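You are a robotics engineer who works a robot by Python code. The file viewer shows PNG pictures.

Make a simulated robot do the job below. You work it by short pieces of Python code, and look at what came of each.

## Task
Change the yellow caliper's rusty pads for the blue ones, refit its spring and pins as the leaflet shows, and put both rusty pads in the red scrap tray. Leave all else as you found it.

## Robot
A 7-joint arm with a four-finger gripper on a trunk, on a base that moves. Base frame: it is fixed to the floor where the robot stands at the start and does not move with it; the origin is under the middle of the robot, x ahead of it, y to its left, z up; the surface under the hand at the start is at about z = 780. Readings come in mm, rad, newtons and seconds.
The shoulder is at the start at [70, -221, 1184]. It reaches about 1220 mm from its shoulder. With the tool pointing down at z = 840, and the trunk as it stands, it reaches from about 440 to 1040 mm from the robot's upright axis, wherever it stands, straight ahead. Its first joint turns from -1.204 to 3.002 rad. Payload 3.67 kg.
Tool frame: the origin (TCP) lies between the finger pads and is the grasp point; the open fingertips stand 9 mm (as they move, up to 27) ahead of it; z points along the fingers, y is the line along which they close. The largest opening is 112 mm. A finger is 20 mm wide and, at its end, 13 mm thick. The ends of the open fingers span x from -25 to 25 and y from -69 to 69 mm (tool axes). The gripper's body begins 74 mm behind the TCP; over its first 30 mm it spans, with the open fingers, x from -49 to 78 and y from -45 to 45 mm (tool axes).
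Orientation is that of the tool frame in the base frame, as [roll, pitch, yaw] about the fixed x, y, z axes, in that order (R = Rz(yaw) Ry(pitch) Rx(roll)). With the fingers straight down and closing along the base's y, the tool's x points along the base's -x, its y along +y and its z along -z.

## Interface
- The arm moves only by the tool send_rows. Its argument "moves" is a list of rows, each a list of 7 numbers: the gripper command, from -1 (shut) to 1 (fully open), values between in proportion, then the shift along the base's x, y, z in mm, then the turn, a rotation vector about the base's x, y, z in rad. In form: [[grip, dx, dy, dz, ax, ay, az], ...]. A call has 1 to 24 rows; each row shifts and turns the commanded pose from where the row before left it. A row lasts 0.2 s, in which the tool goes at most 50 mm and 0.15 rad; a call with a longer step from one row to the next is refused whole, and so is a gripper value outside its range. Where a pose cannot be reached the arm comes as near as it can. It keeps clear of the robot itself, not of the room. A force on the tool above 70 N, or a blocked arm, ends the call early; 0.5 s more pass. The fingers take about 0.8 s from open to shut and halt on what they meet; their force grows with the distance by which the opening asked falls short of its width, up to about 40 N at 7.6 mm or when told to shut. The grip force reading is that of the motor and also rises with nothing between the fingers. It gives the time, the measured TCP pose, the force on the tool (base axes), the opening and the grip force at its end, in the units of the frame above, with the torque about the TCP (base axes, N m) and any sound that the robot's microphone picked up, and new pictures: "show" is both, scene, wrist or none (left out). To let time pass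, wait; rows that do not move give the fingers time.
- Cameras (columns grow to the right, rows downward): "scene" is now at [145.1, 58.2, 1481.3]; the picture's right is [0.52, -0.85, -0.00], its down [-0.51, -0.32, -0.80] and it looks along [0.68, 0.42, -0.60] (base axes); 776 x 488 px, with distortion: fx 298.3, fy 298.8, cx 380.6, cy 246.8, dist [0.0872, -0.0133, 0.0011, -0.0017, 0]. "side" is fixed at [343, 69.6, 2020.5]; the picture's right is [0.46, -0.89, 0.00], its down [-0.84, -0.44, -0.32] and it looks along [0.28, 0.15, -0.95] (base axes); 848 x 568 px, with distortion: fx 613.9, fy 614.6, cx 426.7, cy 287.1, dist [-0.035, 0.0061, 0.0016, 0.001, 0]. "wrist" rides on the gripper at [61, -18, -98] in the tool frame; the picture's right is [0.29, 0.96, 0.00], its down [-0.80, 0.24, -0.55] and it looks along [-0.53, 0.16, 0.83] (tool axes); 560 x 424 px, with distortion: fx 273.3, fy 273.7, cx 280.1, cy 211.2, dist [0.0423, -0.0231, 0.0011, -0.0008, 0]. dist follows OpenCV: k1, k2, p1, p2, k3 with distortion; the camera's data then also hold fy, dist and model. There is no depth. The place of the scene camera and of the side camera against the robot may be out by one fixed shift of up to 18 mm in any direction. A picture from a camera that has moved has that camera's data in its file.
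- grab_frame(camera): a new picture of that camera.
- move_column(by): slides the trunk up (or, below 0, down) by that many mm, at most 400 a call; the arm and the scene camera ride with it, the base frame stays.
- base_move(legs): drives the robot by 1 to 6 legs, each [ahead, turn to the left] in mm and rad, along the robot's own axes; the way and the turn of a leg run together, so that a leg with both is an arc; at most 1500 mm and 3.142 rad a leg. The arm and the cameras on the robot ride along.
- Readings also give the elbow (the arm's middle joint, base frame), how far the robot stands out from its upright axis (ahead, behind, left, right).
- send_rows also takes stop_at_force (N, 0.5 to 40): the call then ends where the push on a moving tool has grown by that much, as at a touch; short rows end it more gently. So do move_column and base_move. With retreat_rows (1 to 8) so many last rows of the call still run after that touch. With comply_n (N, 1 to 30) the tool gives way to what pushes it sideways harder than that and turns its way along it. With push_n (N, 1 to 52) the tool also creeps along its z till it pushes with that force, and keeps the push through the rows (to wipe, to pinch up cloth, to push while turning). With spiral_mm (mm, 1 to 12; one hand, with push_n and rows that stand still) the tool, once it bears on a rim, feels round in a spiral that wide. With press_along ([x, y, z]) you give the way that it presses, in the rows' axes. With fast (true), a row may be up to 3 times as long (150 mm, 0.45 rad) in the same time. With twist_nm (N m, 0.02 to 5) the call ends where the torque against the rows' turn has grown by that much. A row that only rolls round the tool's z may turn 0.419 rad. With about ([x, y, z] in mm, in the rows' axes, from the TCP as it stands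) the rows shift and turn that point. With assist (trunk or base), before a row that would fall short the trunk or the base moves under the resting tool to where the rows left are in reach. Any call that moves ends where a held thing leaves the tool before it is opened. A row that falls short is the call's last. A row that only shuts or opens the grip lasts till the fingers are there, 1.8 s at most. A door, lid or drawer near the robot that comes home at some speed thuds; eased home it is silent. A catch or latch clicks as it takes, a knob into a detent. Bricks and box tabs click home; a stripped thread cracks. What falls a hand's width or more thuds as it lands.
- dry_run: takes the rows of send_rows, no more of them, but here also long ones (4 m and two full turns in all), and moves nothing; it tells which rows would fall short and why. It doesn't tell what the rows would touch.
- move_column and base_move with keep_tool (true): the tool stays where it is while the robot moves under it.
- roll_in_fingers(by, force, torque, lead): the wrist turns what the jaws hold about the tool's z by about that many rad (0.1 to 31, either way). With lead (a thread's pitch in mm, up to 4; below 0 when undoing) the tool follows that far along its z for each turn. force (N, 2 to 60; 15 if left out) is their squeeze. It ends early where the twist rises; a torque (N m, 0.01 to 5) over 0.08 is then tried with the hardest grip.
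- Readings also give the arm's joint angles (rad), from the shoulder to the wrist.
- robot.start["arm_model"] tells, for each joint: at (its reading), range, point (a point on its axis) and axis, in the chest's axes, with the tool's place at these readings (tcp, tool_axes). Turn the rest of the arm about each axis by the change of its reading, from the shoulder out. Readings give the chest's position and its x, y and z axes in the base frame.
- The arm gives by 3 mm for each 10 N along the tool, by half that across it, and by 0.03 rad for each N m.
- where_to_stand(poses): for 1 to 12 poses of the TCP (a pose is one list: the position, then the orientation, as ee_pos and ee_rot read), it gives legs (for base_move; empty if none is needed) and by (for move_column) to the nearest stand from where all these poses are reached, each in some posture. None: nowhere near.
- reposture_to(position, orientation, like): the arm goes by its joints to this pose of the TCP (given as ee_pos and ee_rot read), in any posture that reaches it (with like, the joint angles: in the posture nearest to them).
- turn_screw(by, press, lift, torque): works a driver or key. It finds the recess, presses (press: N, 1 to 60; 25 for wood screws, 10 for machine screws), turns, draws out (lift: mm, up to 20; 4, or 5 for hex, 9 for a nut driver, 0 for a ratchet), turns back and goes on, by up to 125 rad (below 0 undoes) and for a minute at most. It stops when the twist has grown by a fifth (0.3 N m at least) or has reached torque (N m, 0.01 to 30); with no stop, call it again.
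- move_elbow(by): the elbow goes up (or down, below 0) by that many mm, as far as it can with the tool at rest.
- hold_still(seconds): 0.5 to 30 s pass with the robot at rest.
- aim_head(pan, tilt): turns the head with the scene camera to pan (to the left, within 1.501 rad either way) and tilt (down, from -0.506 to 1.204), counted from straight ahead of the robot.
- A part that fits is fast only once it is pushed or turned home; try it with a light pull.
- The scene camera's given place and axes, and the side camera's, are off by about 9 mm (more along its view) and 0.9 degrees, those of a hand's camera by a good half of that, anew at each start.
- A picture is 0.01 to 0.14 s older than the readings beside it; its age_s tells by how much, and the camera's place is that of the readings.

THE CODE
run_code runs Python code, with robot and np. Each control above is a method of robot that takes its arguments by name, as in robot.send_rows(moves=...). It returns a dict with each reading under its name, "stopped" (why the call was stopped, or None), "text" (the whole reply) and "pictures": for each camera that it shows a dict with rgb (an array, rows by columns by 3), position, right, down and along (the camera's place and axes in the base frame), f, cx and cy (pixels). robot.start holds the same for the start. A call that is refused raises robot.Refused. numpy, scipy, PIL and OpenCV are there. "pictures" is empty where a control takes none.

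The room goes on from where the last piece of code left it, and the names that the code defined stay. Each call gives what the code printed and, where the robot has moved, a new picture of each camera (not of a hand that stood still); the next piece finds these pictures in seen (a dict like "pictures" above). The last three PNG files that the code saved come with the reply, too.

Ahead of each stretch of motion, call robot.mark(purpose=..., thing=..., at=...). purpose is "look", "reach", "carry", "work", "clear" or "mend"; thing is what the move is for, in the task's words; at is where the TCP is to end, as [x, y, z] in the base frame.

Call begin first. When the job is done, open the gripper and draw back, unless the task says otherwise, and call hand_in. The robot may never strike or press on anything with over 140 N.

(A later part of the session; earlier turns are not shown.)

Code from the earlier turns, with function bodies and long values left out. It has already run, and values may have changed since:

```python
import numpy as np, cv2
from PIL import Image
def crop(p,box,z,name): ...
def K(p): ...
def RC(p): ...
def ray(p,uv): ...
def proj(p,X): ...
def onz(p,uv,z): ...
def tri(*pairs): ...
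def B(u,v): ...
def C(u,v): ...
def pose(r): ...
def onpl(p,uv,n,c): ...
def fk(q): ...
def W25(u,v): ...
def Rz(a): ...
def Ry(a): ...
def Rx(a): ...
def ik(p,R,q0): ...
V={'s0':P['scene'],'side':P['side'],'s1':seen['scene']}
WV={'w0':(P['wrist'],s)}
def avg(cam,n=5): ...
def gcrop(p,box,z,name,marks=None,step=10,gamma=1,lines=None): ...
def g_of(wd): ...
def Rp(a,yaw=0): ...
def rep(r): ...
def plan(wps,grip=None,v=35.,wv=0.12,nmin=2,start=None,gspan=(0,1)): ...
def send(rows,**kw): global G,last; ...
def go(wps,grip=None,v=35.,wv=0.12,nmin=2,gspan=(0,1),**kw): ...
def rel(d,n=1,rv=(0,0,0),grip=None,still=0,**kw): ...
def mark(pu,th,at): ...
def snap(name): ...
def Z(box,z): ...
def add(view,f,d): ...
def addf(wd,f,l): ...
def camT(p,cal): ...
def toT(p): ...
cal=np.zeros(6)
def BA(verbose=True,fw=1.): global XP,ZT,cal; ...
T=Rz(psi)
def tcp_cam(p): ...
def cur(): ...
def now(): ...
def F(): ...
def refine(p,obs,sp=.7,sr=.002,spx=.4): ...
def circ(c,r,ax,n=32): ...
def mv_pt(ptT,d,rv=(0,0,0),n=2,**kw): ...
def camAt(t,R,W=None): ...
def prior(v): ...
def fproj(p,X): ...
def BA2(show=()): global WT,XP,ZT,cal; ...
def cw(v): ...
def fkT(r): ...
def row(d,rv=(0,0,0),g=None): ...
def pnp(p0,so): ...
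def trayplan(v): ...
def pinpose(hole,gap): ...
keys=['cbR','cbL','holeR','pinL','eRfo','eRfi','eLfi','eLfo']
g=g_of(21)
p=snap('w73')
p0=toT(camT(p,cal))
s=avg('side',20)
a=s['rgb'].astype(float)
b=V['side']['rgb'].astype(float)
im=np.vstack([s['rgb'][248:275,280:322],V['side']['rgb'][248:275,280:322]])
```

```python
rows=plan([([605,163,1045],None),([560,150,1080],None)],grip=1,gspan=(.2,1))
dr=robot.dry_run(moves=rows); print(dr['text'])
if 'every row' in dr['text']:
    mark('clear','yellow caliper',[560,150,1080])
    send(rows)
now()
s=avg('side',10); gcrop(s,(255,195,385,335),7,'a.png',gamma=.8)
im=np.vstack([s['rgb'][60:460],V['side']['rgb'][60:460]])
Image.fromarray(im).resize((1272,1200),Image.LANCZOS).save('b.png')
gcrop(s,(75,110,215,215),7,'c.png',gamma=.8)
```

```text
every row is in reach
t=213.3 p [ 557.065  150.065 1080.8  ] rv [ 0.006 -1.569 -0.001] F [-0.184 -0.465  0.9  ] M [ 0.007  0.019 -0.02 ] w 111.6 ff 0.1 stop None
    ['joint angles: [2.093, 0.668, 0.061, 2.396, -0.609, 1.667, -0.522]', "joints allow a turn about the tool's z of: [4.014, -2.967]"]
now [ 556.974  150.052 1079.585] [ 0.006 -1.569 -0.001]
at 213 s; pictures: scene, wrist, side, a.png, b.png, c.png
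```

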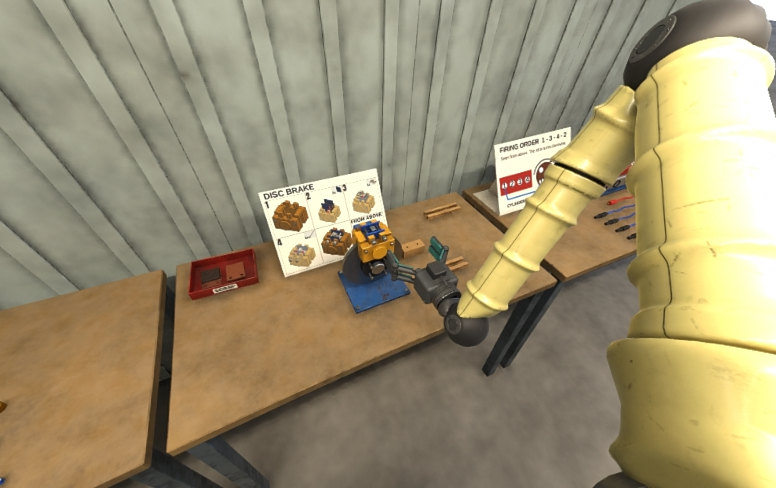

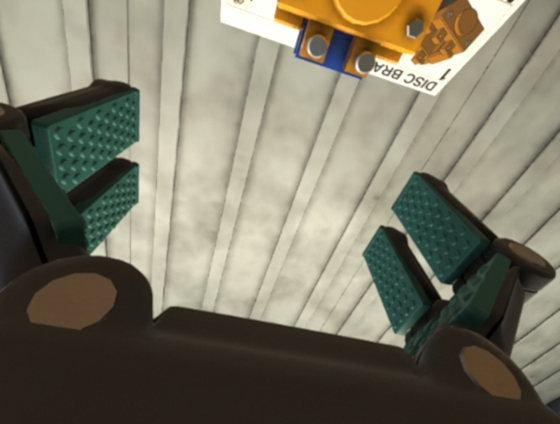

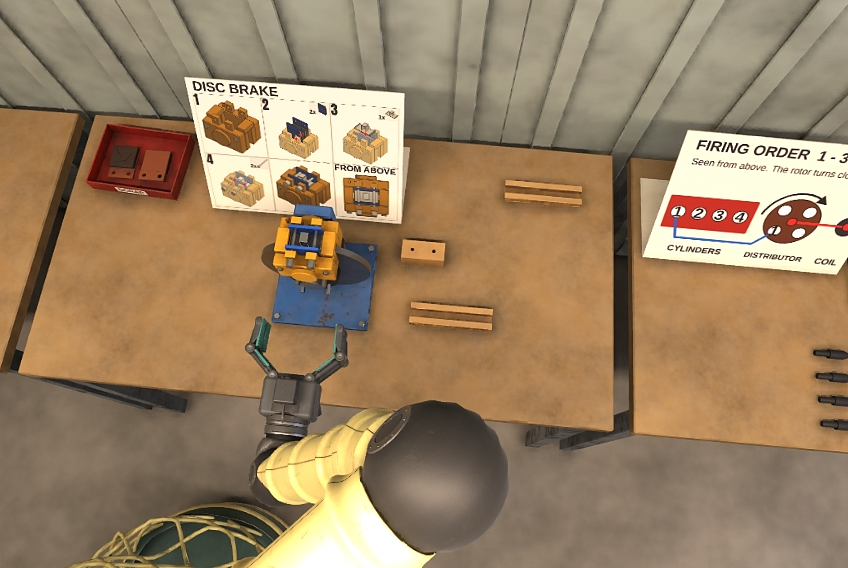

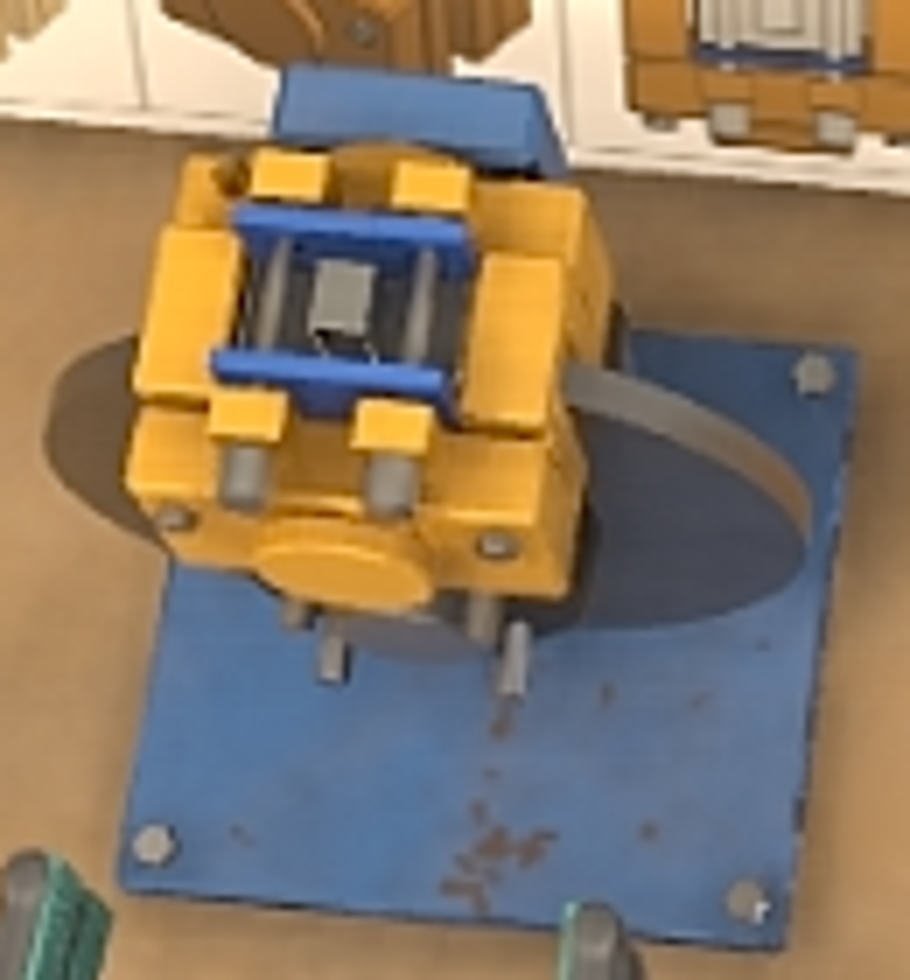

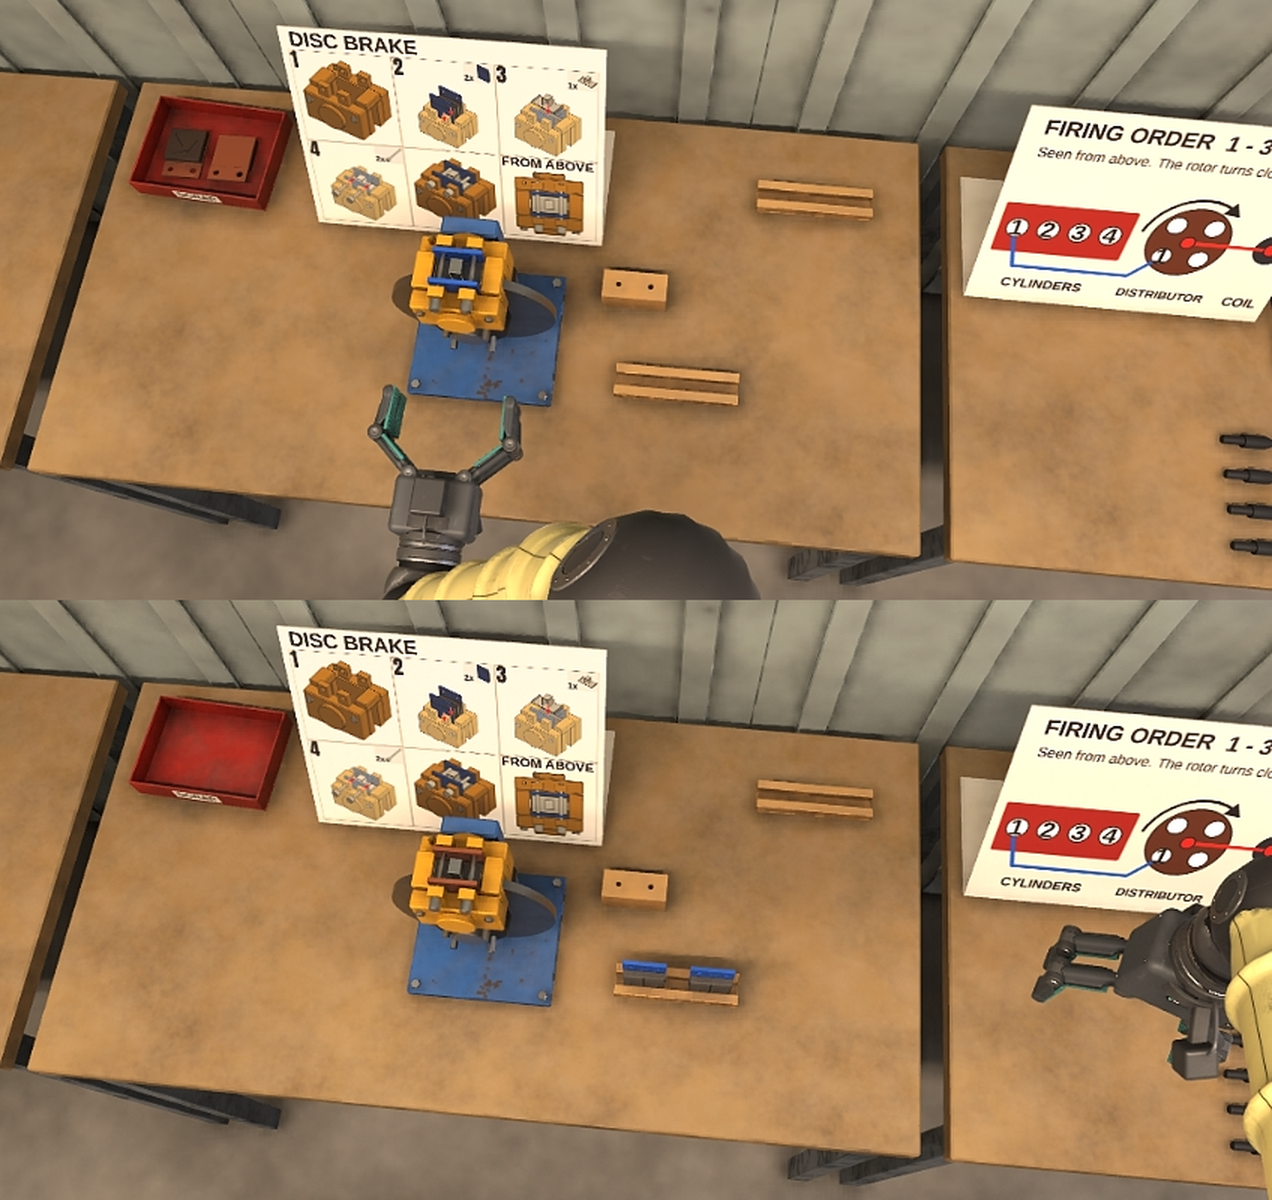

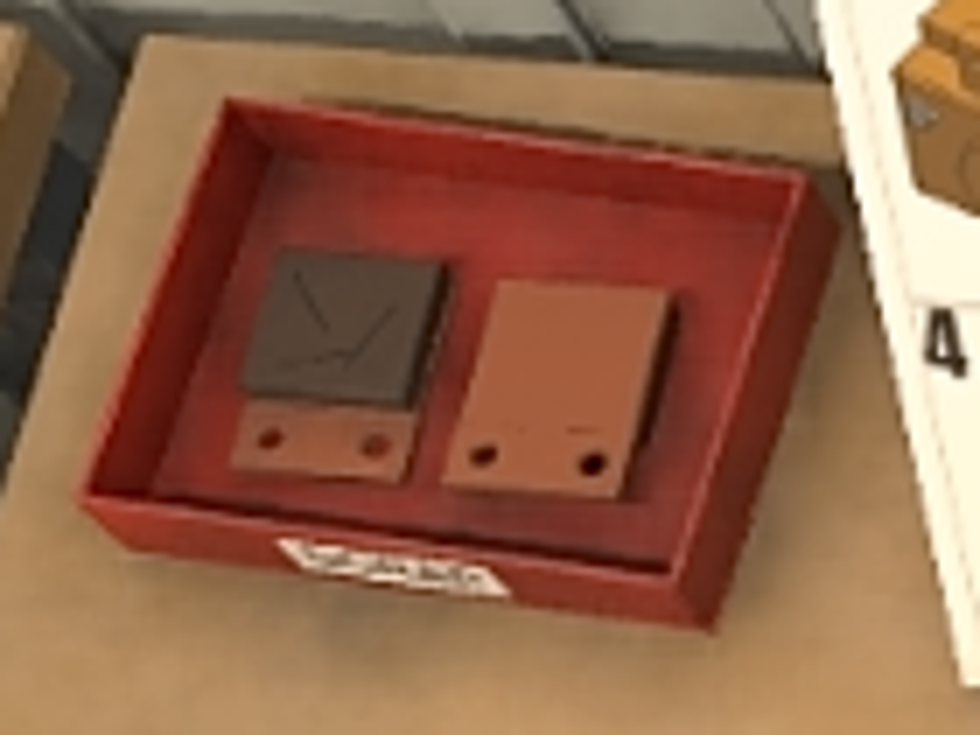

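Request:
hand_in()

```text
Handed in.
```

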